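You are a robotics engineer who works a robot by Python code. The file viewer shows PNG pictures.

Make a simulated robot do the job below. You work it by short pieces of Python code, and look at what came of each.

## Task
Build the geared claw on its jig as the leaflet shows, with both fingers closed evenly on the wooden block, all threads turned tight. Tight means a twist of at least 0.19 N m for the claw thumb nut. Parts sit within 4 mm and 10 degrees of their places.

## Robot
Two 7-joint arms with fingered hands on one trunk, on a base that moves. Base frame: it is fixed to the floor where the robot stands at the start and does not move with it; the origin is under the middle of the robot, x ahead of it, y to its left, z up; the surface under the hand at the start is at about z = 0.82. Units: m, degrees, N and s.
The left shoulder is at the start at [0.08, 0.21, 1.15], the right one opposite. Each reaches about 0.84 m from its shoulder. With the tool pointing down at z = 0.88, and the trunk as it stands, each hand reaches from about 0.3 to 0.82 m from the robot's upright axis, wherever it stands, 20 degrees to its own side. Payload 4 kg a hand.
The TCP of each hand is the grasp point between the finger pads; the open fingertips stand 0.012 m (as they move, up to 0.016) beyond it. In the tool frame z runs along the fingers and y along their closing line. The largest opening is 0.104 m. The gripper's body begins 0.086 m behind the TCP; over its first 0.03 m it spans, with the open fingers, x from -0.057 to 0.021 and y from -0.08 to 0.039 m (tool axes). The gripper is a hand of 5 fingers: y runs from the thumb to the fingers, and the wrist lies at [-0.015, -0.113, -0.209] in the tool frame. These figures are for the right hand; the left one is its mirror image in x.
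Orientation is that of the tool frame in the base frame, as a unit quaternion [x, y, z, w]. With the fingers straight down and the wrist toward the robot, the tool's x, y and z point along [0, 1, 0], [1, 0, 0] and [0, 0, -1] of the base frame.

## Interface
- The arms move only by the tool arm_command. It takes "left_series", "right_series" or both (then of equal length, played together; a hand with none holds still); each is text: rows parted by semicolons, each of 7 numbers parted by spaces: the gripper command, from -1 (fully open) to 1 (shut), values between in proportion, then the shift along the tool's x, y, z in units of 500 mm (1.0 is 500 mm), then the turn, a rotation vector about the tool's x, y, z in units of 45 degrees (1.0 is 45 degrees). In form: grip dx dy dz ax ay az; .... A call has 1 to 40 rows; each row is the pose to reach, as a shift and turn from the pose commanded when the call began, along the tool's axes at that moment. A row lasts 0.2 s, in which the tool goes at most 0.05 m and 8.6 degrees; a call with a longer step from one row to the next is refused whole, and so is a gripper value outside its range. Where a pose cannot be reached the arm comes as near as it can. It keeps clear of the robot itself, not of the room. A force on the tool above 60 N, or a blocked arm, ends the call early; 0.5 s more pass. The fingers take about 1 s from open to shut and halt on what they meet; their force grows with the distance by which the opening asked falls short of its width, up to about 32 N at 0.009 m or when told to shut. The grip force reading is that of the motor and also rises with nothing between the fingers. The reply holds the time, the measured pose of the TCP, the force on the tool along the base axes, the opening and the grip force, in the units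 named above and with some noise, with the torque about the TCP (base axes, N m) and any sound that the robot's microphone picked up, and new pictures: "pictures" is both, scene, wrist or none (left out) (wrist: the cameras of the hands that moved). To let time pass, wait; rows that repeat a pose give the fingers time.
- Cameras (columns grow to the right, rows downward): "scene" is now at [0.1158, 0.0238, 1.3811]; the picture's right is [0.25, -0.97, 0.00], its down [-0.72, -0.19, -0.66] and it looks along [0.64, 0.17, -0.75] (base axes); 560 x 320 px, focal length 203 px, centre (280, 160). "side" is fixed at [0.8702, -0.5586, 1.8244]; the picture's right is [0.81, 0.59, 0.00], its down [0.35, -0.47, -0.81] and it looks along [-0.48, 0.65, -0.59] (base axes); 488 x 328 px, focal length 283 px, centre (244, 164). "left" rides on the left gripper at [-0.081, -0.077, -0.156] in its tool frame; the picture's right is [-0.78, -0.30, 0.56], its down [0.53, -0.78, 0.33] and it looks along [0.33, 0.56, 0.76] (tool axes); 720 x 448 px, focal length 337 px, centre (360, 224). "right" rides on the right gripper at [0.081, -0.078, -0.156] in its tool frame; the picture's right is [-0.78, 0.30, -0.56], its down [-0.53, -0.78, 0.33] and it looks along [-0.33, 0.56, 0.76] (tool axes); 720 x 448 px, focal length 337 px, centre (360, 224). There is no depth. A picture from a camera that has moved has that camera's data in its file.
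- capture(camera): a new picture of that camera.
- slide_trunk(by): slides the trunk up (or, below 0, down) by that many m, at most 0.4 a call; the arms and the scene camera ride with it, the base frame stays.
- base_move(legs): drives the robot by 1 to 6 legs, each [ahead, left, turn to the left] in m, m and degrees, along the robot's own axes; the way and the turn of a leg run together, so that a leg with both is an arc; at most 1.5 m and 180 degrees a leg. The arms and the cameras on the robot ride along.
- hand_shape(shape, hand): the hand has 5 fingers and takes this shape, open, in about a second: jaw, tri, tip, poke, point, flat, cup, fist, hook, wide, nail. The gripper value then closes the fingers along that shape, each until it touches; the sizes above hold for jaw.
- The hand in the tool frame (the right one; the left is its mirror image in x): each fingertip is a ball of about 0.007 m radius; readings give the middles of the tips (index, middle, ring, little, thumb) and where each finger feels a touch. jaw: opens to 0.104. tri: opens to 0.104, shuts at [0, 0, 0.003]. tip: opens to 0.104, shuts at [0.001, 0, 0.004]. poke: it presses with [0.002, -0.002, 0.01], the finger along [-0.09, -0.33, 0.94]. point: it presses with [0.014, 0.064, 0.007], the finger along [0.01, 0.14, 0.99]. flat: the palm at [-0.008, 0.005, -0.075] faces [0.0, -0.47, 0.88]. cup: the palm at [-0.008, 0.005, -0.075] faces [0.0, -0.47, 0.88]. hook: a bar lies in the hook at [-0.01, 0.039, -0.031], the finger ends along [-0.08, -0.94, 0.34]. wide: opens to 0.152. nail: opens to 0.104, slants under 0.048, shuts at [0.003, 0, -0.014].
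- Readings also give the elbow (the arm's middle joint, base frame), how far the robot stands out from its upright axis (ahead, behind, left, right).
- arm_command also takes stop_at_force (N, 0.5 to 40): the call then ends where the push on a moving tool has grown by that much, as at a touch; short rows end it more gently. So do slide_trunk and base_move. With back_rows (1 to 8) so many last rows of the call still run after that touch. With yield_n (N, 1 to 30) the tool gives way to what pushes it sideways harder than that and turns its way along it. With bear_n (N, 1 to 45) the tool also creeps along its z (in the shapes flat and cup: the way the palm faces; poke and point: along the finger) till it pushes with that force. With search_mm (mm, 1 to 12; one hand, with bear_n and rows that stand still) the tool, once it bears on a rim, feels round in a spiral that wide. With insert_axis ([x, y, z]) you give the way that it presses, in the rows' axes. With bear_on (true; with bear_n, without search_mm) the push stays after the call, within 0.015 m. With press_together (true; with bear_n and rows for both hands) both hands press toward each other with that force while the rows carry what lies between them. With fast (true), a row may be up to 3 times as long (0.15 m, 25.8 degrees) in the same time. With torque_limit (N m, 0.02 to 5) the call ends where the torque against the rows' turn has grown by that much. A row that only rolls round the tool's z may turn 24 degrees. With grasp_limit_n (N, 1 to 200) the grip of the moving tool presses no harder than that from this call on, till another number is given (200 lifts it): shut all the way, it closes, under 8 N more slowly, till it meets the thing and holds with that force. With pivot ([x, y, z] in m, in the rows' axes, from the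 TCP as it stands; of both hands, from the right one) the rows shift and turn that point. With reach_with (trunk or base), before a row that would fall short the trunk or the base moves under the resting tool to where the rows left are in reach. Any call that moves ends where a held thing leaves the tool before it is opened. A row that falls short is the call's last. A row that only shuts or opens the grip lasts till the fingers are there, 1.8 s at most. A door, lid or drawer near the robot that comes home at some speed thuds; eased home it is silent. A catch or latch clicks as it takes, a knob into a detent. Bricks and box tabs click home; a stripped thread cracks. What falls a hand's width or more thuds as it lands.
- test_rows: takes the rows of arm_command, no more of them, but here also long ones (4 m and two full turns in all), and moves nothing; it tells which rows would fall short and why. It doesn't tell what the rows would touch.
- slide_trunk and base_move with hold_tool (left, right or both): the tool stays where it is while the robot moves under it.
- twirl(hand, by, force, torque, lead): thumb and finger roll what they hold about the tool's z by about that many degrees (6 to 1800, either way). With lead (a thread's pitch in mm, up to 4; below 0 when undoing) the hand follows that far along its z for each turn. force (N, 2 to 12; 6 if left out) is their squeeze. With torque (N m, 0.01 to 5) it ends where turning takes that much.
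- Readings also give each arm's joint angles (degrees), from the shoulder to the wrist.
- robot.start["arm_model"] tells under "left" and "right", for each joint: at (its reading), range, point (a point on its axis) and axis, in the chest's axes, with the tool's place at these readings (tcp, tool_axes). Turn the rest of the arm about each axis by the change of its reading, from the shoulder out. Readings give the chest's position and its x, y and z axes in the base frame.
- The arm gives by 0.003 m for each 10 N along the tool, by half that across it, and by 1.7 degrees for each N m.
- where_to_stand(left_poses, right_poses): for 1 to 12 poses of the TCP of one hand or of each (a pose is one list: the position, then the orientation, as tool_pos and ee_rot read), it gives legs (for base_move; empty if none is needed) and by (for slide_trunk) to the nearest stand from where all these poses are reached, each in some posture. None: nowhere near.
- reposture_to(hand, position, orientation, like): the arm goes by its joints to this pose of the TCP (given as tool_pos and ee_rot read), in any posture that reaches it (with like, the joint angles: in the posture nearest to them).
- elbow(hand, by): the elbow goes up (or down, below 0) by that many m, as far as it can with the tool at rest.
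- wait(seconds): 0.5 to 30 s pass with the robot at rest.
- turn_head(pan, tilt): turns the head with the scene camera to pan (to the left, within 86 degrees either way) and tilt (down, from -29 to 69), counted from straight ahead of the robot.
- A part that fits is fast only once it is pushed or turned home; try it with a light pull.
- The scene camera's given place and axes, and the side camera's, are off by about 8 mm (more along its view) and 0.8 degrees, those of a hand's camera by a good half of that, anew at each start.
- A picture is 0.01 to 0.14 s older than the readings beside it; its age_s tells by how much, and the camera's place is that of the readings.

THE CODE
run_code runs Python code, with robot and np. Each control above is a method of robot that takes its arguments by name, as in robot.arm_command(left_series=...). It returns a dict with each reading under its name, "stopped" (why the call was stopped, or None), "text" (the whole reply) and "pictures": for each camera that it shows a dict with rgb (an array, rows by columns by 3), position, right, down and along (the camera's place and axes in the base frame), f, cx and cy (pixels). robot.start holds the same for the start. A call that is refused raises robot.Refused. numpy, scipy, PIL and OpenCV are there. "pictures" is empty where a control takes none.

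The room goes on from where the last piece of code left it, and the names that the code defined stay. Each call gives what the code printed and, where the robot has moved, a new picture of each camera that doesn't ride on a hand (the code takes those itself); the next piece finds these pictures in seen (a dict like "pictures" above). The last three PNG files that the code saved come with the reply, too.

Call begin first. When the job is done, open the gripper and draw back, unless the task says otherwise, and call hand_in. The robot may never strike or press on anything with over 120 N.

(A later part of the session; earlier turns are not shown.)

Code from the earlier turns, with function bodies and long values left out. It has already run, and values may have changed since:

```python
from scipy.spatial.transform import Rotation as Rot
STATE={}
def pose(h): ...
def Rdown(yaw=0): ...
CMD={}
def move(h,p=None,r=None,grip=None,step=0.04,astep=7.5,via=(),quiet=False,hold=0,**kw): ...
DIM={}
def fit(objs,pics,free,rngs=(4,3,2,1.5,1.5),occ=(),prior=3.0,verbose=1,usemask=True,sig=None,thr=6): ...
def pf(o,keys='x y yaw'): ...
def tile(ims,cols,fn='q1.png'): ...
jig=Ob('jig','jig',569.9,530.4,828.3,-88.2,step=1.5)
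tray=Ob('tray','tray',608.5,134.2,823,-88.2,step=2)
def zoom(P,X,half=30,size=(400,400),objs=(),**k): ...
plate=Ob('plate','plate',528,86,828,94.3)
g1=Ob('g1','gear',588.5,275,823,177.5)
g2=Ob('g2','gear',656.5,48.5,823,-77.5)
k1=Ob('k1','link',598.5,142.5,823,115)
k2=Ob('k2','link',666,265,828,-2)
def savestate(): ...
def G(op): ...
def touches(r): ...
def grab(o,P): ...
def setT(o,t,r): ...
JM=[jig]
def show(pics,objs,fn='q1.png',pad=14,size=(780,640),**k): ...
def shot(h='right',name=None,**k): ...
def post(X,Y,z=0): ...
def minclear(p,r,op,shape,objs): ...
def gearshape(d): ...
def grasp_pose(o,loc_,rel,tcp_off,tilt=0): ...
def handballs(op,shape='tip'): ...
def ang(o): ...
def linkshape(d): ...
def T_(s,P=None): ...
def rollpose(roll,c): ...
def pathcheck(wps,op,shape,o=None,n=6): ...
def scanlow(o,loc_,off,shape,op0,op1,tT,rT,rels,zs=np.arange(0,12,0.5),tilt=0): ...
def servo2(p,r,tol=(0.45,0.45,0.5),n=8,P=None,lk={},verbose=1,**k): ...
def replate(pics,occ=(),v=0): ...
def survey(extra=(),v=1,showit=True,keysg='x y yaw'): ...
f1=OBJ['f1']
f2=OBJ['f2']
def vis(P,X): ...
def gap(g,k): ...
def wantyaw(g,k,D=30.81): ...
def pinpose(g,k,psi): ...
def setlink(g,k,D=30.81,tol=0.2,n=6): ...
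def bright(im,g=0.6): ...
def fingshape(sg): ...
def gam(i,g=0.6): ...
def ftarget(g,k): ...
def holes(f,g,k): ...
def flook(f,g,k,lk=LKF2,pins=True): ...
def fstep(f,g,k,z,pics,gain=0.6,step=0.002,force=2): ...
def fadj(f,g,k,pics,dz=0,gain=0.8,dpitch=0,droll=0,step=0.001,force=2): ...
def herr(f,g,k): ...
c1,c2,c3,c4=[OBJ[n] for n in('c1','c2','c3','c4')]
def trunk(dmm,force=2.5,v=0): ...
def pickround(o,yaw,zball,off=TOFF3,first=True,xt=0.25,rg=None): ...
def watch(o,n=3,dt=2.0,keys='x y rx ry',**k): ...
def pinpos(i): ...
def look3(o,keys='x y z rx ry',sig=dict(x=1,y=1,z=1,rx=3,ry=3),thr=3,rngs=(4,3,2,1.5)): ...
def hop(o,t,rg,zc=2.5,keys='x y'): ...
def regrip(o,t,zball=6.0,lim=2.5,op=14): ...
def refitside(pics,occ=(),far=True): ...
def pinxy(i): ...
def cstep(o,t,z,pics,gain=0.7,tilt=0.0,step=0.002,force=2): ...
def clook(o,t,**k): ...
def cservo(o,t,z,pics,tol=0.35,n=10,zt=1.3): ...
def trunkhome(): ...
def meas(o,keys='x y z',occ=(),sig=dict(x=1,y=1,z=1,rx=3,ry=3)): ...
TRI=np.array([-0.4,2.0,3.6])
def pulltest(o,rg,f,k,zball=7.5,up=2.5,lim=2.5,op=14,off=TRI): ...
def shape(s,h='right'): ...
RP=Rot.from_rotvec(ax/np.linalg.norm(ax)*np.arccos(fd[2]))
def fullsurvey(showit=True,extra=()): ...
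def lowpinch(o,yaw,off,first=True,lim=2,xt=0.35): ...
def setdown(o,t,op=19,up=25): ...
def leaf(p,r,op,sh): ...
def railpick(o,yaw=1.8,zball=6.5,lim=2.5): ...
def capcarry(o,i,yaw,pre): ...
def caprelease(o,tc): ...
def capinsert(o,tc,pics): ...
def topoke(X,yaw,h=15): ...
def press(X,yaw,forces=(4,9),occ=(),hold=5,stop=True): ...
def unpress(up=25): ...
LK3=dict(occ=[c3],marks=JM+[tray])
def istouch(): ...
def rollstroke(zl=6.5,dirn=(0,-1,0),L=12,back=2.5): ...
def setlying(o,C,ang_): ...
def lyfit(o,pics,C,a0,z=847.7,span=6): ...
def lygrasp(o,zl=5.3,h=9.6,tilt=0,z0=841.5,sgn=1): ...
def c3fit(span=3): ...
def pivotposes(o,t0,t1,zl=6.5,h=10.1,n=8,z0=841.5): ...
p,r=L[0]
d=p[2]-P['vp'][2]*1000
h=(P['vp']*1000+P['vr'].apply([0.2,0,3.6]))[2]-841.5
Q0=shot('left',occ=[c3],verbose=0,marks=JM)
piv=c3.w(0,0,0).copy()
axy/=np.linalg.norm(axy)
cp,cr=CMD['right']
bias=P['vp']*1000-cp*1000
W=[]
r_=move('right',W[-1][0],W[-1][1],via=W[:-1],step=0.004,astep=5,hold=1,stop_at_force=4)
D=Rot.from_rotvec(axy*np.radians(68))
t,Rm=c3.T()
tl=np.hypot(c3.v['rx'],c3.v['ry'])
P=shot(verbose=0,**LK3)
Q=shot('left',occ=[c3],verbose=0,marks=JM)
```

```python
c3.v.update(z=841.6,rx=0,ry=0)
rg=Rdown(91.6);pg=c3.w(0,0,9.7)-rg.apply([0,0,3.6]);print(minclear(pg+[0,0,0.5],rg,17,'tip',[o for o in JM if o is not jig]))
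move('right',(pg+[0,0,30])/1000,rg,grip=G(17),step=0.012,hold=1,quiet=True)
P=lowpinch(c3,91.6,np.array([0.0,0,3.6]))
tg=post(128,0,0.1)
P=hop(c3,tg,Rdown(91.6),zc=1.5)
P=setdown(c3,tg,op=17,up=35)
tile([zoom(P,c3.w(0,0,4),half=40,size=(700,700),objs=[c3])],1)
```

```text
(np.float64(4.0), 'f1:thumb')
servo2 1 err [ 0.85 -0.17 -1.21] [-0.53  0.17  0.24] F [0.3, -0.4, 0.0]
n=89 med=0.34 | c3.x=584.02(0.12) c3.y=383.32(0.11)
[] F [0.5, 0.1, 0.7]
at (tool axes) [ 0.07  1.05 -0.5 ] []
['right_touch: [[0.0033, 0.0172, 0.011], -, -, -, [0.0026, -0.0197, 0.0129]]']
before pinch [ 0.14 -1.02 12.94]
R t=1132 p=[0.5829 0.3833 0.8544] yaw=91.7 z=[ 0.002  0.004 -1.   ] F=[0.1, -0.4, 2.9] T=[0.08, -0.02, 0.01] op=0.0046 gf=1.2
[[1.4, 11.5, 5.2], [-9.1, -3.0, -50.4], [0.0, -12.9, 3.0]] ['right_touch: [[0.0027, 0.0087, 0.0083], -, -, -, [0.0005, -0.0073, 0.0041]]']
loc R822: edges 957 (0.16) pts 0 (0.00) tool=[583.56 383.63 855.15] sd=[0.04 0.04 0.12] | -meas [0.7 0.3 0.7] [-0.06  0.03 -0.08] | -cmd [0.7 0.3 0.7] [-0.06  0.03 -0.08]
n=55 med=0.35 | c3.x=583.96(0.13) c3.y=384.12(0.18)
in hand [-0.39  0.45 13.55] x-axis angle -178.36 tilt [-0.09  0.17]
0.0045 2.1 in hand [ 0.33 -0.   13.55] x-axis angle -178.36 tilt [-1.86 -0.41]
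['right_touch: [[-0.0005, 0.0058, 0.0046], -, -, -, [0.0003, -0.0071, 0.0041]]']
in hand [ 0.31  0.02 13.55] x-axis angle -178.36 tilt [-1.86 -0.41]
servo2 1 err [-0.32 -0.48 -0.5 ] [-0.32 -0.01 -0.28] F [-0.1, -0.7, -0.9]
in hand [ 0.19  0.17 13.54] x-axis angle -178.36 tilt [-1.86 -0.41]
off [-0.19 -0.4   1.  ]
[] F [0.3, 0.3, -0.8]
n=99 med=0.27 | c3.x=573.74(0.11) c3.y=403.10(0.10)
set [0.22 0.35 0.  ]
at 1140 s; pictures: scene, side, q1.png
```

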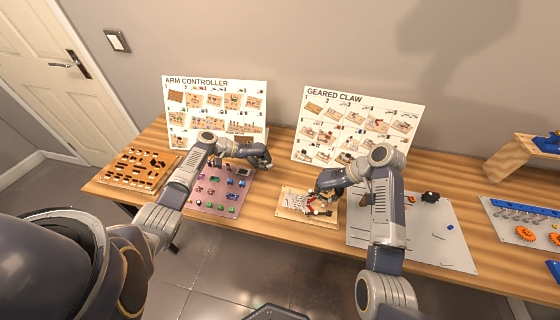

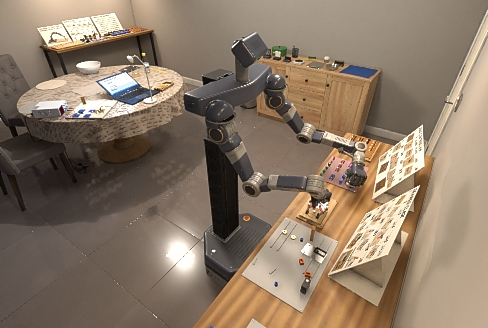

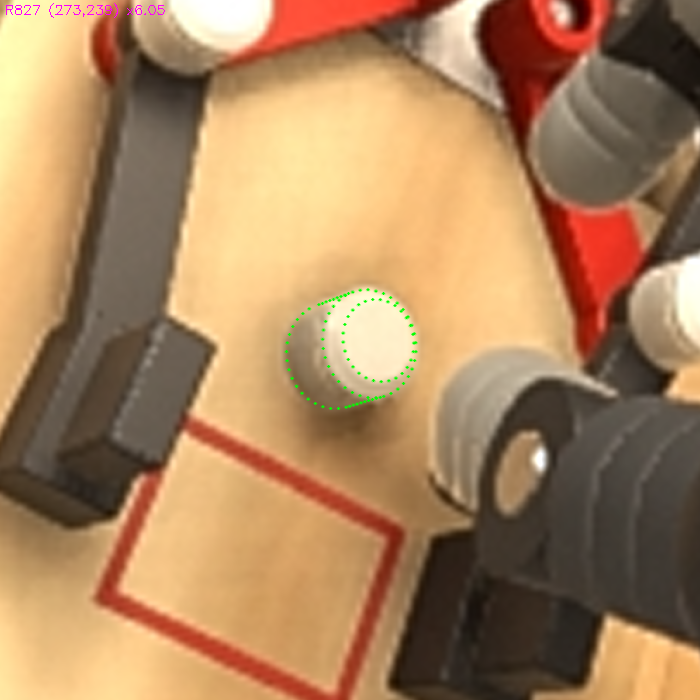

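```python
move('right',CMD['right'][0]+[0,0,0.01],step=0.01,quiet=True)
shape('tri');move('right',grip=G(15),hold=3,quiet=True)
for y in(60,75,91.6):
    rg=Rdown(y);pg=c3.w(0,0,9.9)-rg.apply([0,1.5,3.6]);print(y,minclear(pg,rg,15,'tri',[o for o in JM if o is not jig]))
P=lowpinch(c3,91.6,np.array([-0.3,1.5,3.6]),xt=0.6)
P=watch(c3,2,1.0);print(touches(robot.wait(seconds=0.5)))
Q=shot('left',occ=[c3],verbose=0,marks=JM)
tile([zoom(X_,c3.w(0,0,5),half=30,size=(700,700),objs=[c3],usemask=True) for X_ in (P,Q)],2)
```

```text
60 (np.float64(-0.9), 'f2:thumb')
75 (np.float64(5.0), 'f2:thumb')
91.6 (np.float64(10.4), 'k1:index')
servo2 1 err [-0.44 -0.18  1.21] [-0.07  0.15  0.11] F [-0.3, -0.7, 0.2]
n=92 med=0.35 | c3.x=573.74(0.15) c3.y=403.51(0.13)
[] F [0.4, -0.9, -0.5]
at (tool axes) [ 0.44 -0.38  0.03] []
[]
before pinch [-0.49  0.86 12.43]
R t=1160 p=[0.5726 0.4013 0.8543] yaw=91.5 z=[ 0.002  0.002 -1.   ] F=[0.6, 0.2, 0.5] T=[0.03, -0.01, 0.0] op=0.0171 gf=0.0
[[9.3, 13.3, 3.8], [-8.6, 15.6, 4.0], [-0.4, -15.4, 3.1]] []
loc R840: edges 780 (0.19) pts 0 (0.00) tool=[573.22 402.14 854.9 ] sd=[0.04 0.04 0.12] | -meas [0.6 0.8 0.6] [-0.07  0.04  0.04] | -cmd [0.6 0.8 0.6] [-0.07  0.04  0.04]
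n=92 med=0.29 | c3.x=573.87(0.10) c3.y=403.26(0.10)
in hand [-0.66  1.09 13.31] x-axis angle -178.13 tilt [-0.07  0.04]
0.0171 0.0 in hand [ 0.05  0.76 13.31] x-axis angle -178.15 tilt [-1.36 -1.67]
[]
0.0171 0.1 in hand [ 0.06  0.77 13.31] x-axis angle -178.15 tilt [-1.56 -1.67]
0.0171 0.1 in hand [ 0.04  0.77 13.31] x-axis angle -178.15 tilt [-1.44 -1.55]
[]
at 1168 s; pictures: scene, side, q1.png
```

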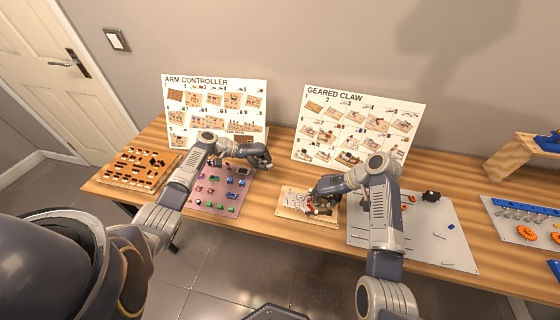

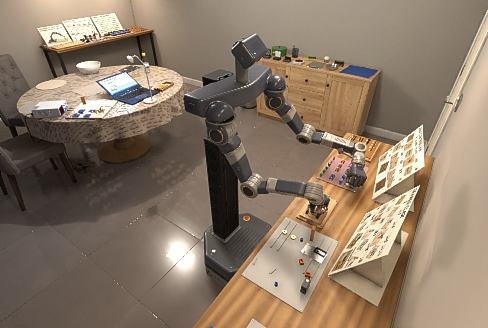

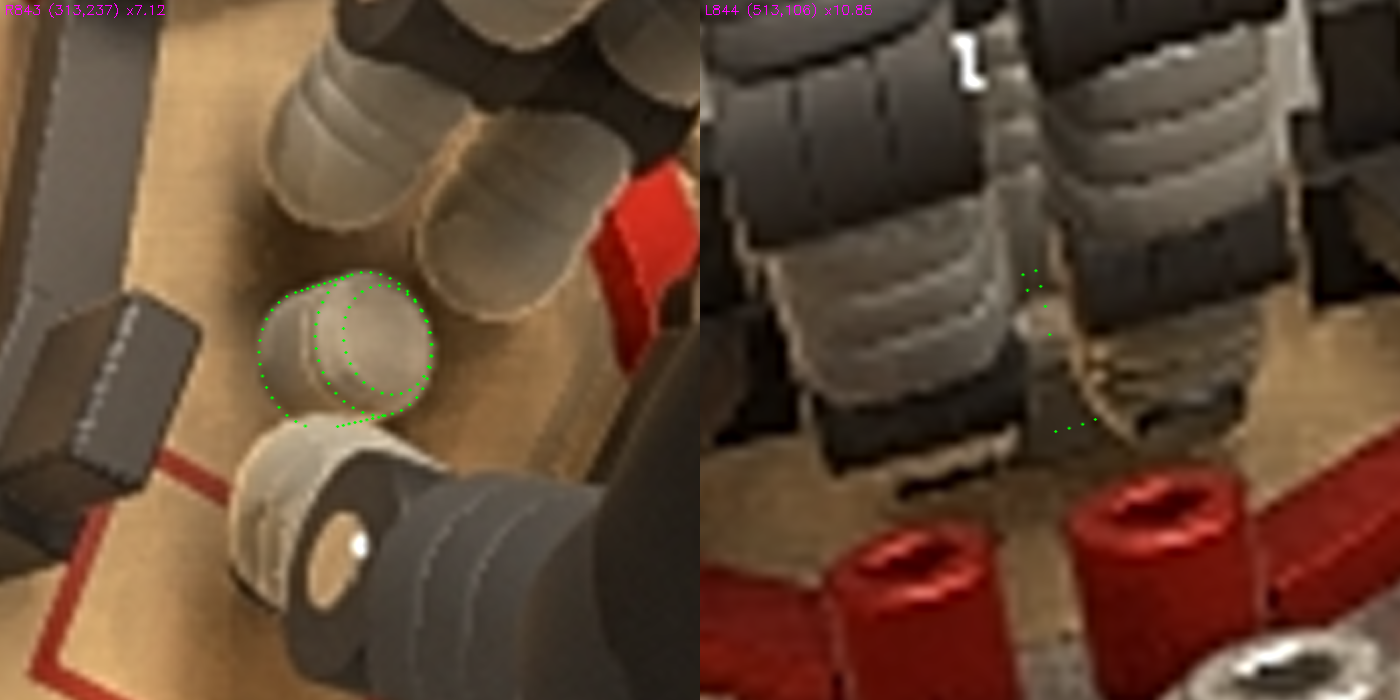

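```python
r=move('right',grip=G(21),hold=2);
P=shot(occ=[c3],verbose=0);c3.v.update(z=841.6,rx=0,ry=0);fit([c3],[P],pf(c3,'x y'),thr=3,rngs=(4,3,2,1.5))
P,dz=pickround(c3,91.6,9.5,off=np.array([-0.3,1.5,3.6]),first=False,xt=0.6)
r=move('right',grip=1,hold=2,grasp_limit_n=2.2);print(r['text'])
P=shot(occ=[c3],verbose=0);fit([c3],[P],pf(c3,'x y'),thr=3);grab(c3,P)
```

```text
R t=1171 p=[0.5712 0.4019 0.857 ] yaw=91.5 z=[ 0.002  0.002 -1.   ] F=[-1.0, -0.1, 0.0] T=[0.0, 0.01, 0.02] op=0.0227 gf=0.0
n=101 med=0.37 | c3.x=573.93(0.10) c3.y=403.16(0.10)
[] F [0.6, 0.2, -0.4]
at (tool axes) [-0.69 -0.19 -0.22] []
R t=1175 p=[0.573  0.4008 0.8548] yaw=91.5 z=[ 0.002  0.002 -1.   ] F=[-0.2, 0.2, 1.3] T=[-0.03, -0.03, -0.01] op=0.0040 gf=1.9
clock: 1175.1
left_tool_pos: [0.6561, 0.617, 0.8735]
left_ee_rot: [0.926, 0.231, -0.072, 0.292]
left_force: [0.6, -0.2, -0.7]
left_mean force: [-0.1, -0.03, 0.02]
left_ft_torque: [-0.01, -0.02, 0.0]
left_opening: 0.0001
left_grasp_force: 0.0
left_shape: fist
left_fingertips: [[-0.006, -0.0051, -0.0584], [0.0092, -0.0068, -0.0573], [0.0246, -0.0105, -0.062], [0.0371, -0.0096, -0.067], [-0.0193, 0.018, -0.0186]]
left_joint angles: [38.4, 43.8, -40.5, 46.9, 97.1, -80.1, -76.5]
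left_elbow: [0.3168, 0.7853, 1.0021]
right_tool_pos: [0.573, 0.4008, 0.8548]
right_ee_rot: [-0.013, 1.0, 0.001, 0.001]
right_force: [-0.2, 0.2, 1.3]
right_mean force: [0.17, -0.13, 0.35]
right_ft_torque: [-0.03, -0.03, -0.01]
right_opening: 0.004
right_grasp_force: 1.9
right_shape: tri
right_fingertips: [[0.0095, 0.0073, 0.0049], [-0.0082, 0.0073, 0.0036], [-0.0245, -0.0073, -0.0579], [-0.0355, -0.0079, -0.0645], [0.0003, -0.0123, 0.0031]]
right_touch: [[0.0051, 0.004, 0.0049], [-0.0034, 0.0027, 0.0044], -, -, [0.0009, -0.0061, 0.0034]]
right_joint angles: [-13.8, 33.0, 9.4, 73.0, 32.6, -100.8, -78.8]
right_elbow: [0.3074, 0.2707, 0.9663]
right joints allow a turn about the tool's z of: [250.0, -120.0]
trunk travel left (down, up): [-0.603, 0.237]
robot x, y, heading: [0.0844, 0.4428, -0.7]
stands out: [0.633, 0.27, 0.44, 0.287]
chest position: [0.0896, 0.4442, 1.2283]
chest axes: [[0.9999, -0.0106, -0.0028], [0.0106, 0.9999, -0.0008], [0.0028, 0.0007, 1.0]]
head pan, tilt: [14.7, 48.4]
n=51 med=0.22 | c3.x=573.42(0.13) c3.y=401.96(0.21)
in hand [ 0.95  0.59 13.38] x-axis angle -178.14 tilt [-0.07  0.05]
at 1175 s; pictures: scene, side
```

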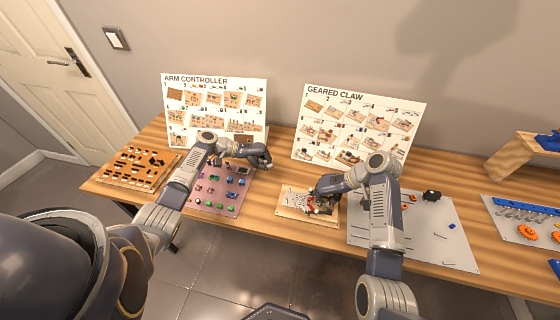

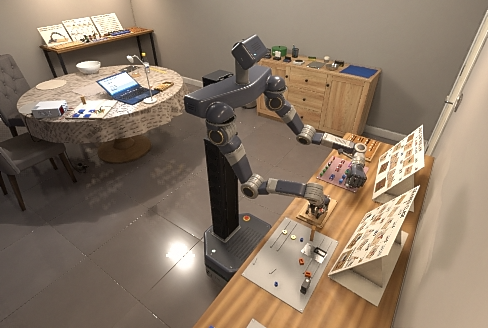

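```python
trunk(3,None)
h0=c3.held[0].copy();P=watch(c3,2,1.0);tt=touches(robot.wait(seconds=0.5));print(tt)
dh=c3.held[0]-h0;print(dh)
if tt and abs(dh[0]-dh[1])<1.0:
    trunkhome()
    rg=Rdown(14);tc=pinxy(0);pk=tc-rg.apply(c3.held[0])
    p0=pose('right')[0]*1000;r0=CMD['right'][1]
    wps=[(p0,r0),([p0[0],p0[1],886],r0),([p0[0]-8,p0[1]+20,886],Rdown(55)),(pk+[0,0,18],rg)]
    pathcheck(wps,5,'tri',c3)
    for j,(p,r) in enumerate(wps[1:]):
        res=move('right',np.array(p)/1000,r,step=0.007 if j==0 else 0.012,astep=6,quiet=True,hold=1 if j==len(wps)-2 else 0);print(STATE['right_opening'],end=' ')
    look3(c3);pics=look3(c3);grab(c3,pics[0]);refitside(pics,[c3],far=False);tc=pinxy(0)
    tile([zoom(P,c3.w(0,0,-3),half=22,size=(760,700),objs=[c3,g1],usemask=True) for P in pics],2)
```

```text
0.0035 2.4 in hand [ 1.38 -0.16 13.38] x-axis angle -178.16 tilt [1.1  1.42]
0.0035 2.3 in hand [ 1.36 -0.16 13.38] x-axis angle -178.17 tilt [1.41 1.87]
['right_touch: [[0.0051, 0.0039, 0.0049], [-0.0037, 0.0039, 0.0046], -, -, [0.001, -0.0059, 0.0035]]']
[ 0.4106 -0.7545 -0.0011]
at 1178 s; pictures: scene, side
```

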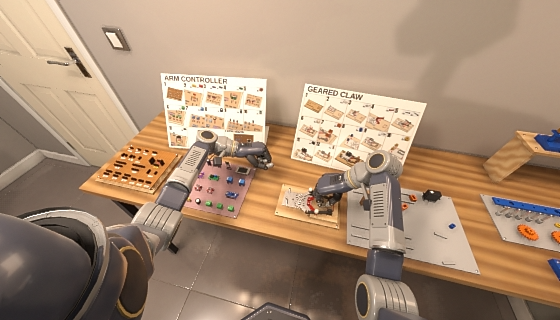

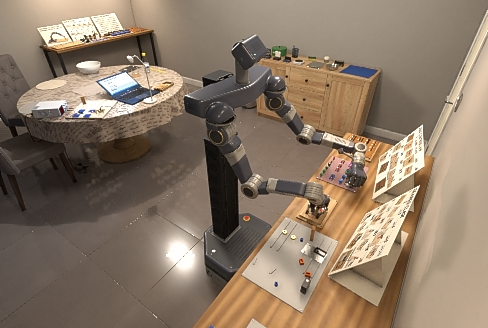

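```python
trunkhome()
rg=Rdown(14);th=g1.w(0,0,DIM['gear']['hh']);th[2]=854.9
c3.held=(c3.held[0]+np.array([-0.4,0.5,0.8]),c3.held[1])
pk=th-rg.apply(c3.held[0])
print([(y,)+minclear(th+[0,0,6.5]-Rdown(y).apply(TRI),Rdown(y),14,'tri',JM) for y in(0,14,30,60,90)])
p0=pose('right')[0]*1000;r0=CMD['right'][1]
wps=[(p0,r0),([p0[0],p0[1],876],r0),([p0[0]-3,p0[1]+30,876],Rdown(60)),([562,465,877],Rdown(25)),(pk+[0,0,6],rg)]
pathcheck(wps,5,'tri',c3)
```

```text
[(0, np.float64(4.1), 'g2:inail'), (14, np.float64(4.3), 'g1:middle'), (30, np.float64(4.2), 'g1:inail'), (60, np.float64(4.2), 'g1:inail'), (90, np.float64(3.2), 'k1:tnail')]
[573. 402. 876.] 92 hand (np.float64(11.5), 'jig:inail') part (np.float64(10.2), 'jig')
[570. 432. 876.] 60 hand (np.float64(7.6), 'k1:inail') part (np.float64(12.4), 'k1')
[562 465 877] 25 hand (np.float64(7.6), 'k1:inail') part (np.float64(6.7), 'k1')
[557. 482. 875.] 14 hand (np.float64(9.8), 'g1:inail') part (np.float64(5.9), 'g1')
at 1180 s; pictures: scene, side
```

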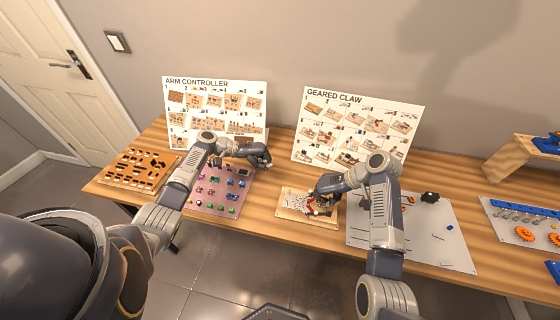

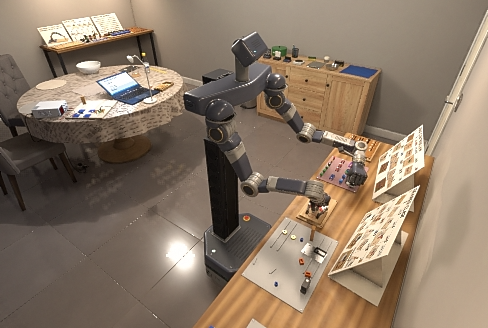

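```python
for j,(p,r) in enumerate(wps[1:]):
    res=move('right',np.array(p)/1000,r,step=0.006 if j==0 else 0.012,astep=7,quiet=True,hold=1 if j==len(wps)-2 else 0);print(STATE['right_opening'],end=' ')
look3(c3);pics=clook(c3,th)
pics=cservo(c3,th,2.5,pics,tol=0.8,n=4)
tile([zoom(P,c3.w(0,0,-3),half=22,size=(760,700),objs=[c3,g1],usemask=True) for P in pics],2)
```

```text
0.0012 0.0012 0.0034 0.0034 err [-1.04 -0.03  6.72] tilt 0.4 2.9 held [ 1.18  0.47 13.96] op 0.0034 F [-0.1, -0.9, 1.0] fit (101, 0.26)
err [-0.62  0.78  1.71] tilt 0.5 2.8 held [ 1.19  0.49 13.96] op 0.0034 F [-0.2, -0.1, -1.2] fit (95, 0.18)
err [-0.31  0.17  2.47] tilt 1.0 2.2 held [ 1.05  0.24 13.98] op 0.0038 F [-0.3, -0.1, -0.5] fit (103, 0.21)
at 1186 s; pictures: scene, side, q1.png
```

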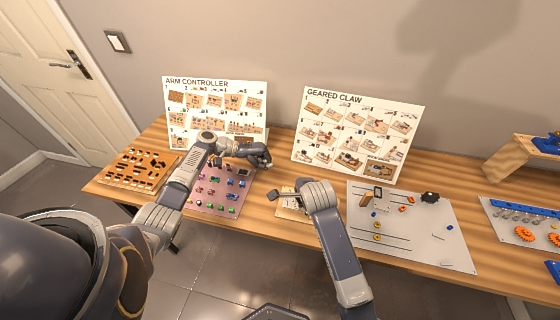

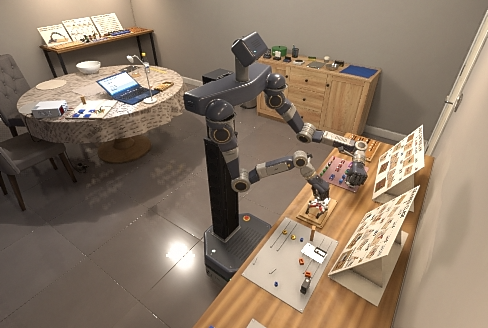

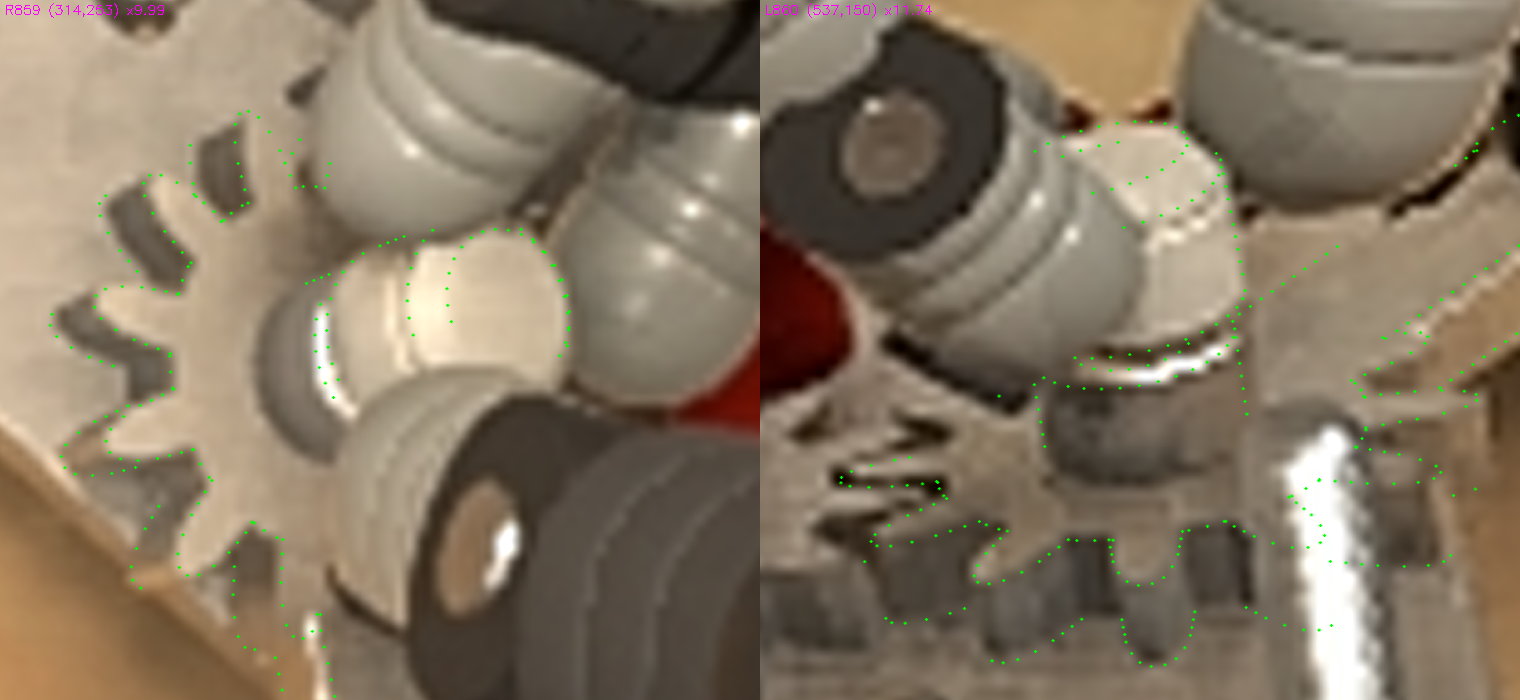

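```python
th[2]=855.2
P=regrip(c3,th,zball=6.6)
rg=Rdown(14);tc=pinxy(0);pk=tc-rg.apply(c3.held[0])
p0=pose('right')[0]*1000;r0=CMD['right'][1]
wps=[(p0,r0),([p0[0],p0[1],882],r0),(pk+[0,0,18],rg)]
pathcheck(wps,5,'tri',c3)
for j,(p,r) in enumerate(wps[1:]):
    res=move('right',np.array(p)/1000,r,step=0.007 if j==0 else 0.012,astep=6,quiet=True,hold=1 if j==len(wps)-2 else 0);print(STATE['right_opening'],end=' ')
look3(c3);pics=look3(c3);grab(c3,pics[0]);refitside(pics,[c3],far=False);tc=pinxy(0)
pics=cstep(c3,tc,13,pics,1.0,tilt=0.8)
pics=cservo(c3,tc,9.8,pics,n=14)
tile([zoom(P,c3.w(0,0,-3),half=22,size=(760,700),objs=[c3,g1],usemask=True) for P in pics],2)
```

```text
[] F [-0.5, 0.6, 1.5]
n=88 med=0.20 | c3.x=557.15(0.11) c3.y=482.28(0.09)
on rail [ 0.43 -0.31  0.  ] [ 0.36  0.49 13.87]
[] F [1.0, 0.3, 0.6]
R t=1190 p=[0.5571 0.4819 0.8651] yaw=14.3 z=[-0.003  0.002 -1.   ] F=[0.2, 1.0, 0.6] T=[0.0, 0.0, 0.05] op=0.0043 gf=2.7
[[9.5, 9.4, 4.3], [-8.0, 8.4, 3.8], [0.4, -11.1, 3.5]] ['right_touch: [[0.0047, 0.0048, 0.0048], [-0.0052, 0.0043, 0.0034], -, -, [0.0004, -0.0049, 0.0024]]']
loc R862: edges 545 (0.16) pts 709 (0.15) tool=[557.06 481.48 865.52] sd=[0.05 0.05 0.1 ] | -meas [-0.  -0.4  0.4] [-0.1  -0.05  0.01] | -cmd [-0.3  0.2 -0.3] [0.04 0.14 0.3 ]
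n=62 med=0.22 | c3.x=559.22(0.13) c3.y=482.32(0.11)
in hand [ 0.27  2.32 10.32] x-axis angle -178.13 tilt [ 0.07 -0.12]
[] F [-0.7, 0.8, -0.6]
0.0051 2.7 in hand [ 0.41  1.95 10.32] x-axis angle -178.12 tilt [-1.15  1.39]
['right_touch: [[0.0051, 0.0048, 0.0039], [-0.0044, 0.0041, 0.0028], -, -, [0.0003, -0.0045, 0.0021]]'] [[9.5, 9.4, 4.3], [-8.0, 8.4, 3.8], [0.4, -11.1, 3.5]]
[558. 482. 882.] 14 hand (np.float64(5.8), 'g1:thumb') part (np.float64(6.0), 'g1')
[530. 451. 882.] 14 hand (np.float64(10.4), 'g1:tnail') part (np.float64(12.6), 'g1')
0.0039 0.0038 in hand [0.58 0.81 9.2 ] x-axis angle -178.19 tilt [1.55 3.89]
err [-1.22 -0.33 12.66] tilt -0.5 0.8 held [0.65 0.85 9.09] op 0.0038 F [-0.1, 1.5, 1.2] fit (126, 0.22)
err [-0.46  0.86 11.04] tilt -0.4 1.0 held [0.66 0.8  9.09] op 0.0038 F [-0.6, -1.1, 0.4] fit (128, 0.22)
err [ 0.05 -0.73  9.37] tilt 0.0 2.0 held [0.63 0.85 9.05] op 0.0043 F [-0.3, 0.4, -0.1] fit (137, 0.29)
err [0.99 0.25 9.88] tilt 0.4 2.2 held [0.68 0.87 9.02] op 0.0043 F [0.1, 0.1, 0.2] fit (132, 0.29)
err [-0.42  0.08  9.9 ] tilt 0.6 2.8 held [0.68 0.85 9.07] op 0.0043 F [0.1, 0.0, 0.0] fit (124, 0.26)
err [-0.39  0.27  8.74] tilt 0.5 2.9 held [0.72 0.77 9.01] op 0.0043 F [-0.2, -0.2, 0.2] fit (131, 0.29)
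err [-0.06  0.12 10.26] tilt 0.7 2.9 held [0.72 0.82 9.07] op 0.0043 F [0.1, -0.4, 0.5] fit (134, 0.27)
at 1199 s; pictures: scene, side, q1.png
```

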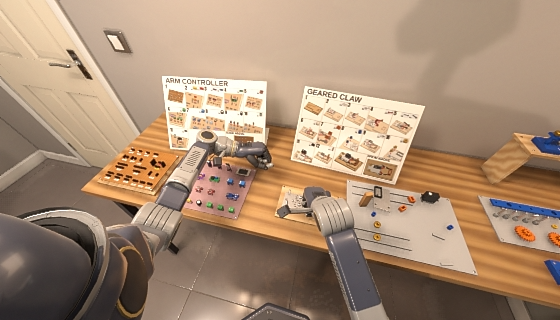

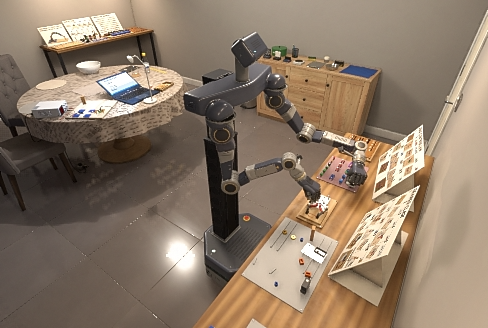

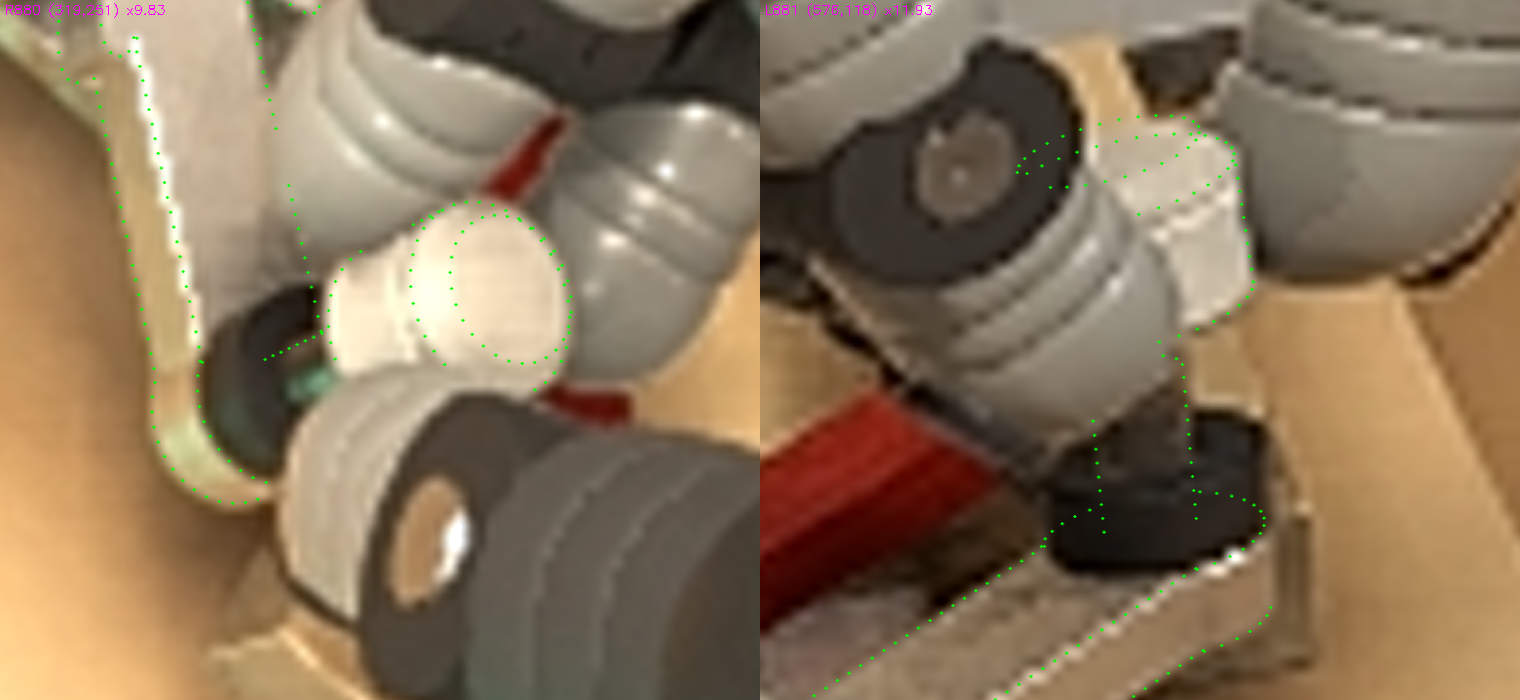

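```python
pics,ok=capinsert(c3,tc,pics)
if ok:
    pics=caprelease(c3,tc)
    move('right',[0.60,0.385,0.91],Rdown(20),step=0.02,hold=1,quiet=True)
    pics=fullsurvey();savestate()
else: tile([zoom(P,c3.w(0,0,-3),half=22,size=(760,700),objs=[c3,f2],usemask=True) for P in pics],2)
```

```text
err [-0.03  0.53 10.43] tilt 0.4 -0.2 held [0.72 0.84 9.05] op 0.0043 F [0.4, 0.0, -0.2] fit (128, 0.25)
err [-0.02  0.56 10.43] tilt 0.5 -0.3 held [0.76 0.85 9.04] op 0.0043 F [0.4, 0.0, -0.2] fit (126, 0.26)
err [ 0.16 -0.01 10.83] tilt 0.3 -0.2 held [0.76 0.81 9.04] op 0.0043 F [0.0, 0.2, 0.3] fit (125, 0.24)
[] F [-0.2, -1.0, -0.8]
err [0.04 0.05 6.27] tilt 0.4 0.0 held [0.74 0.81 9.04] op 0.0043 F [-0.2, -1.0, -0.8] fit (130, 0.26)
[] F [0.3, 0.7, 0.5]
err [-0.72  0.12  3.41] tilt 0.5 0.3 held [0.7  0.85 9.13] op 0.0043 F [0.3, 0.7, 0.5] fit (124, 0.23)
[] F [0.6, -0.1, -0.1]
err [-0.58  0.62  1.96] tilt 0.6 0.4 held [0.71 0.78 9.13] op 0.0043 F [0.6, -0.1, -0.1] fit (124, 0.24)
n=194 med=0.28 | c3.x=529.53(0.07) c3.y=452.22(0.11) c3.z=853.95(0.11)
[-0.38 -0.19  0.35]
angles g1 -43.33 k1 -44.02 | g2 43.01 k2 42.76
pin gaps near 30.60 far 30.83
plate yaw -88.59 g1 z841.9(0.0,-0.4) g2 z841.8(0.4,-0.1) k1 z842.0(-0.4,-0.0) k2 z841.9(-0.1,-0.3) f1 z848.2(-0.2,-0.6) f2 z848.4(0.1,0.2) c2 z854.3(0.0,0.0) c4 z853.9(0.0,0.0) c1 z854.4(0.0,0.0) c3 z853.9(0.0,0.0)
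at 1209 s; pictures: scene, side, q1.png
```

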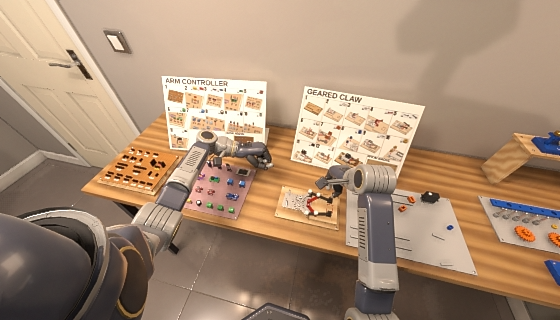

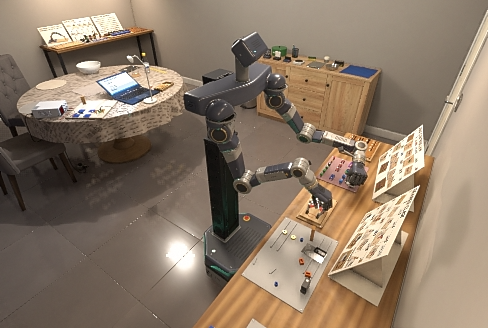

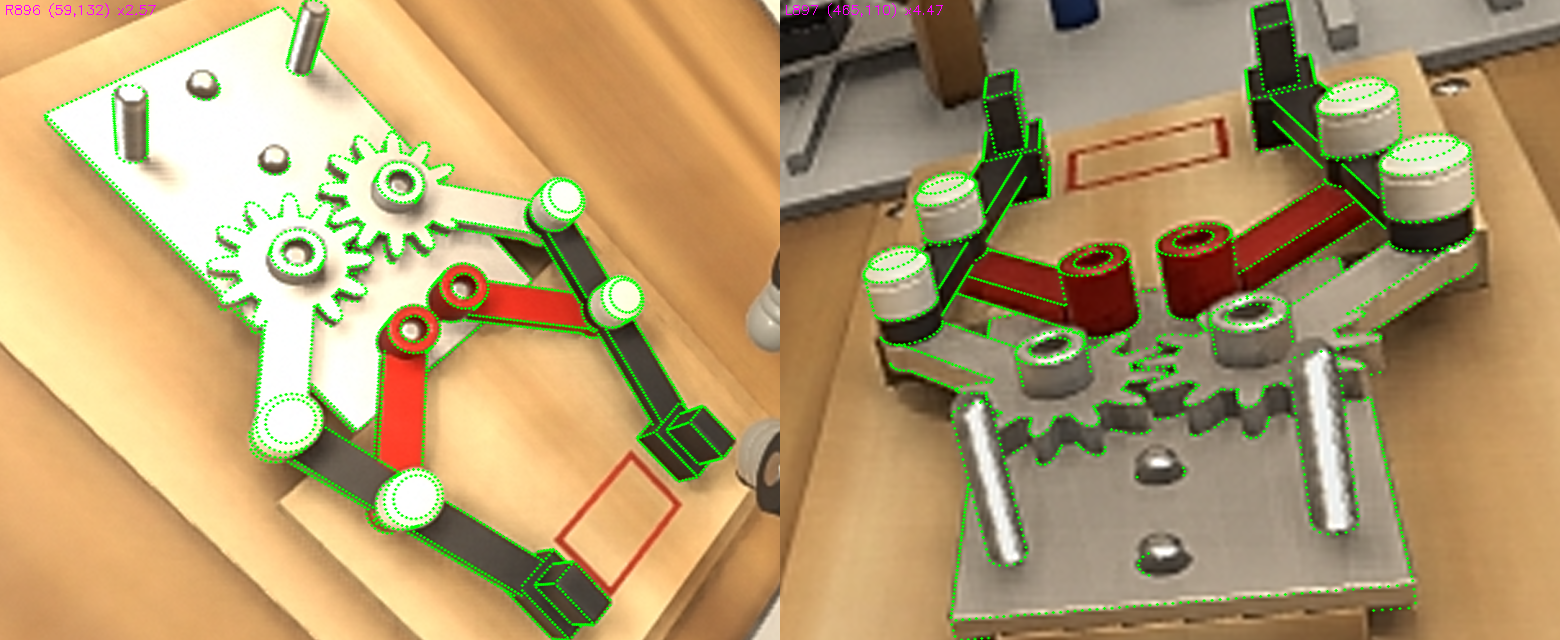

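```python
def setclaw(t1,t2):
    for s,t,g,k,f,ca,cb in((-1,t1,g1,k1,f2,c3,c1),(1,t2,g2,k2,f1,c4,c2)):
        yw=plate.v['yaw']+s*abs(t)
        a=post(48,s*15);b=post(78,s*8);g.v.update(x=a[0],y=a[1],yaw=yw);k.v.update(x=b[0],y=b[1],yaw=yw)
        A=g.w(40,0,0);B=k.w(40,0,0);f.v.update(x=A[0],y=A[1],yaw=np.degrees(np.arctan2(*(B-A)[1::-1])))
        ca.v.update(x=A[0],y=A[1]);cb.v.update(x=B[0],y=B[1])
        for pd in PADON:
            if pd[1] is f: X=f.w(74.0,-0.22*s,0);pd[0].v.update(x=X[0],y=X[1],yaw=plate.v['yaw'])
PADON=[]
def toplate(X): return plate.T()[1].T@(np.array(X)-plate.T()[0])
sv={o.name:dict(o.v) for o in JM}
for t in(43,30,20,17,15):
    setclaw(t,t);print(t,np.round(toplate(f2.w(74,0,0)),1),np.round(toplate(g1.w(40,0,0)),1),np.round(toplate(k1.w(40,0,0)),1))
for o in JM: o.v.update(sv[o.name])
move('right',CMD['right'][0]+[-0.05,0,0.01],step=0.02,quiet=True)
shape('poke')
def pushpose(t,gap=0):
    sv={o.name:dict(o.v) for o in JM};setclaw(t,t);Xp=toplate(f2.w(74,0,0))
    for o in JM: o.v.update(sv[o.name])
    B=post(Xp[0],Xp[1]-3.1-6.3-gap,0);B[2]=861.5
    rg=Rdown(0)*RP;return B-rg.apply([2.6,0.3,3.2]),rg
p,r=pushpose(43.5,3);print(p)
```

```text
43 [149.3 -25.5  10.8] [ 77.3 -42.3   4.3] [107.3 -35.3   4.4]
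30 [154.7 -18.2  10.8] [ 82.6 -35.    4.3] [112.6 -28.    4.4]
20 [157.7 -11.9  10.8] [ 85.6 -28.7   4.3] [115.6 -21.7   4.4]
17 [158.3  -9.9  10.8] [ 86.3 -26.7   4.3] [116.3 -19.7   4.4]
15 [158.7  -8.5  10.8] [ 86.6 -25.4   4.3] [116.6 -18.4   4.4]
[534.2414 377.7513 864.1742]
at 1212 s; pictures: scene, side
```

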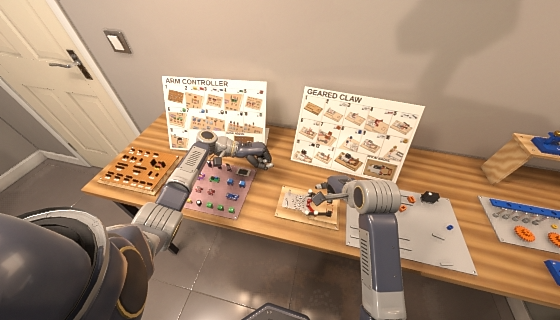

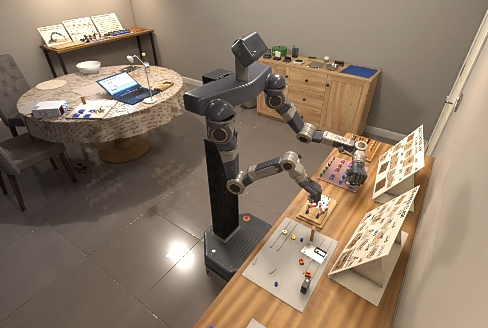

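```python
def pushpose(t,gap=0):
    sv={o.name:dict(o.v) for o in JM};setclaw(t,t);Xp=toplate(f2.w(74,0,0))
    for o in JM: o.v.update(sv[o.name])
    B=post(Xp[0],Xp[1]-5.8-7-gap,0);B[2]=852
    rg=Rdown(0)*RP;return B-rg.apply([2.6,0.3,3.2]),rg
p,r=pushpose(43.5,3)
move('right',(p+[0,0,35])/1000,r,grip=-1,step=0.02,hold=1,quiet=True)
LKP=dict(marks=[jig,tray,plate],occ=[o for o in JM if o not in(jig,plate)])
P=servo2(p+[0,0,20],r,tol=(1,1,1.5),lk=LKP,step=0.006)
P=servo2(p,r,tol=(1,1,1),P=P,lk=LKP,step=0.004)
bias=P['vp']*1000-CMD['right'][0]*1000
W=[((pushpose(t)[0]-bias)/1000,CMD['right'][1]) for t in(43,39,35,30)]
res=move('right',*W[-1],via=W[:-1],step=0.001,hold=2,stop_at_force=3);print(touches(res))
setclaw(30,30)
pics=survey(showit=False,v=0)
for o,g,k in((f1,g2,k2),(f2,g1,k1)):
    t,rr=ftarget(g,k);o.v.update(x=t[0],y=t[1],yaw=np.degrees(rr.as_rotvec()[2]))
show(pics,[q for q in JM if q is not jig],pad=0,usemask=True)
```

```text
servo2 1 err [-0.07 -0.56 -0.38] [-0.07  0.3  -0.04] F [-0.4, -0.2, 0.0]
servo2 1 err [0.27 0.58 0.53] [ 0.04 -0.15 -0.05] F [1.0, -0.3, 0.1]
R t=1219 p=[0.5425 0.3715 0.8541] yaw=-0.9 z=[ 0.333  0.091 -0.939] F=[-0.4, -0.2, -0.2] T=[0.01, 0.02, 0.0] op=0.0000 gf=0.1
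[]
angles g1 -29.43 k1 -44.06 | g2 28.08 k2 42.65
pin gaps near 24.22 far 24.30
at 1219 s; pictures: scene, side, q1.png
```

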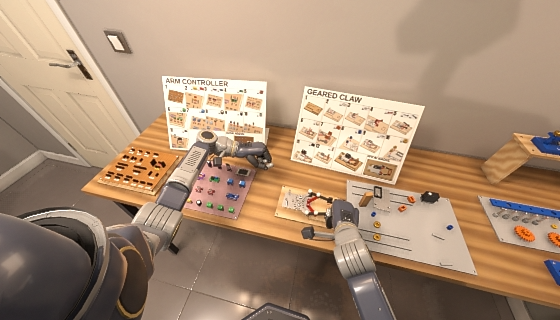

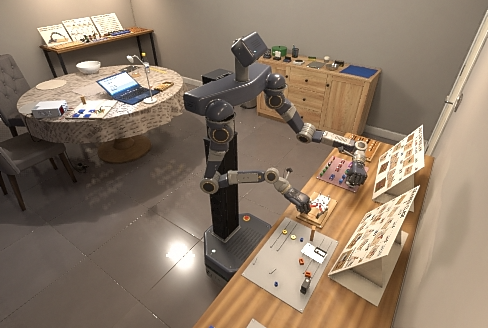

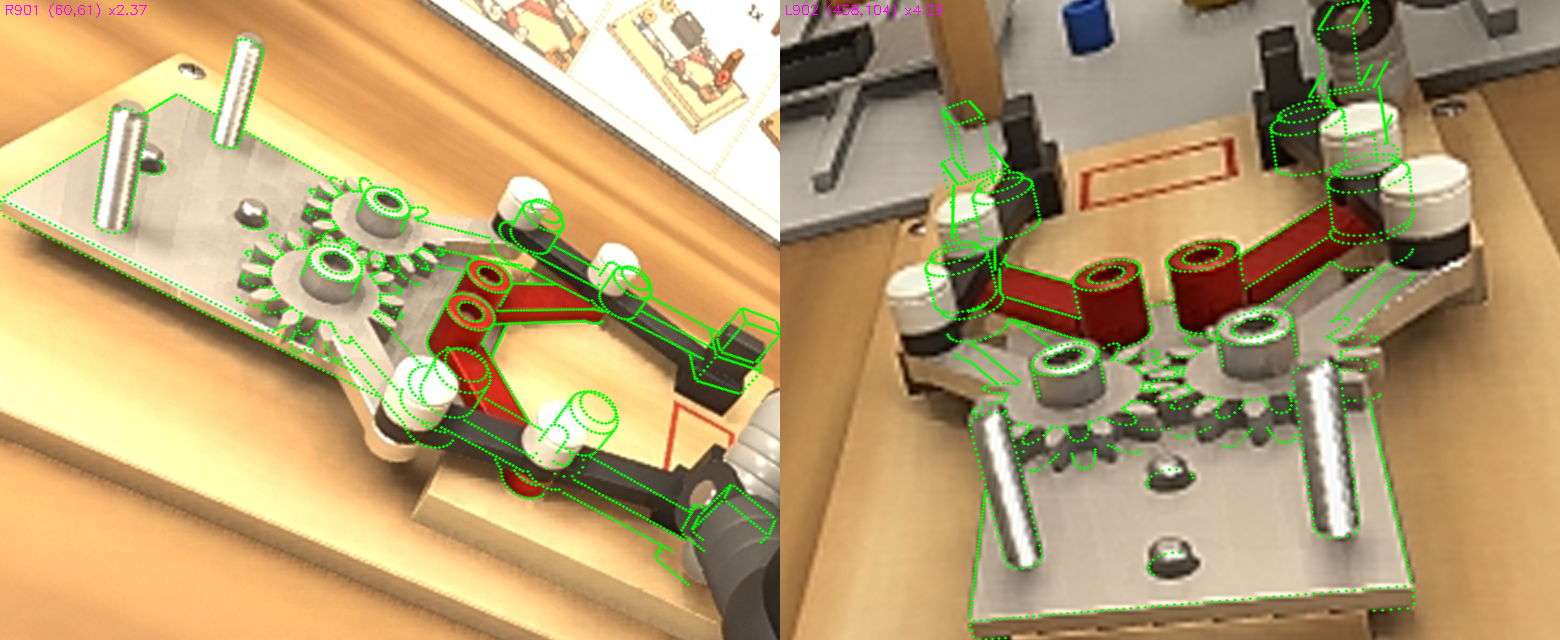

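```python
for o in JM: o.v.update(sv[o.name])
P,Q=pics
r=robot.wait(seconds=0.5);print(r['right_fingertips'],r['right_shape'])
Bc=P['vp']*1000+P['vr'].apply(np.array(r['right_fingertips'][0])*1000);print(Bc,toplate(Bc),toplate(f2.w(74,0,0)),f2.v)
tile([gam(zoom(X_,f2.w(74,0,5),half=35,size=(760,700),objs=[f2,c1])) for X_ in pics],2)
```

```text
[[0.0046, -0.0102, -0.0011], [-0.009, -0.004, -0.0477], [-0.0243, -0.0075, -0.0557], [-0.0369, -0.0089, -0.0617], [0.0156, 0.0077, -0.0391]] poke
[531.8422 376.5593 851.9196] [153.0516 -41.9163  14.4254] [149.2256 -25.9019  10.8093] {'x': 529.4539046176886, 'y': 452.4774960451322, 'z': 848.438760225624, 'yaw': -75.67895463248922, 'rx': 0.06172017051754414, 'ry': 0.18156301613221282}
at 1220 s; pictures: scene, side, q1.png
```

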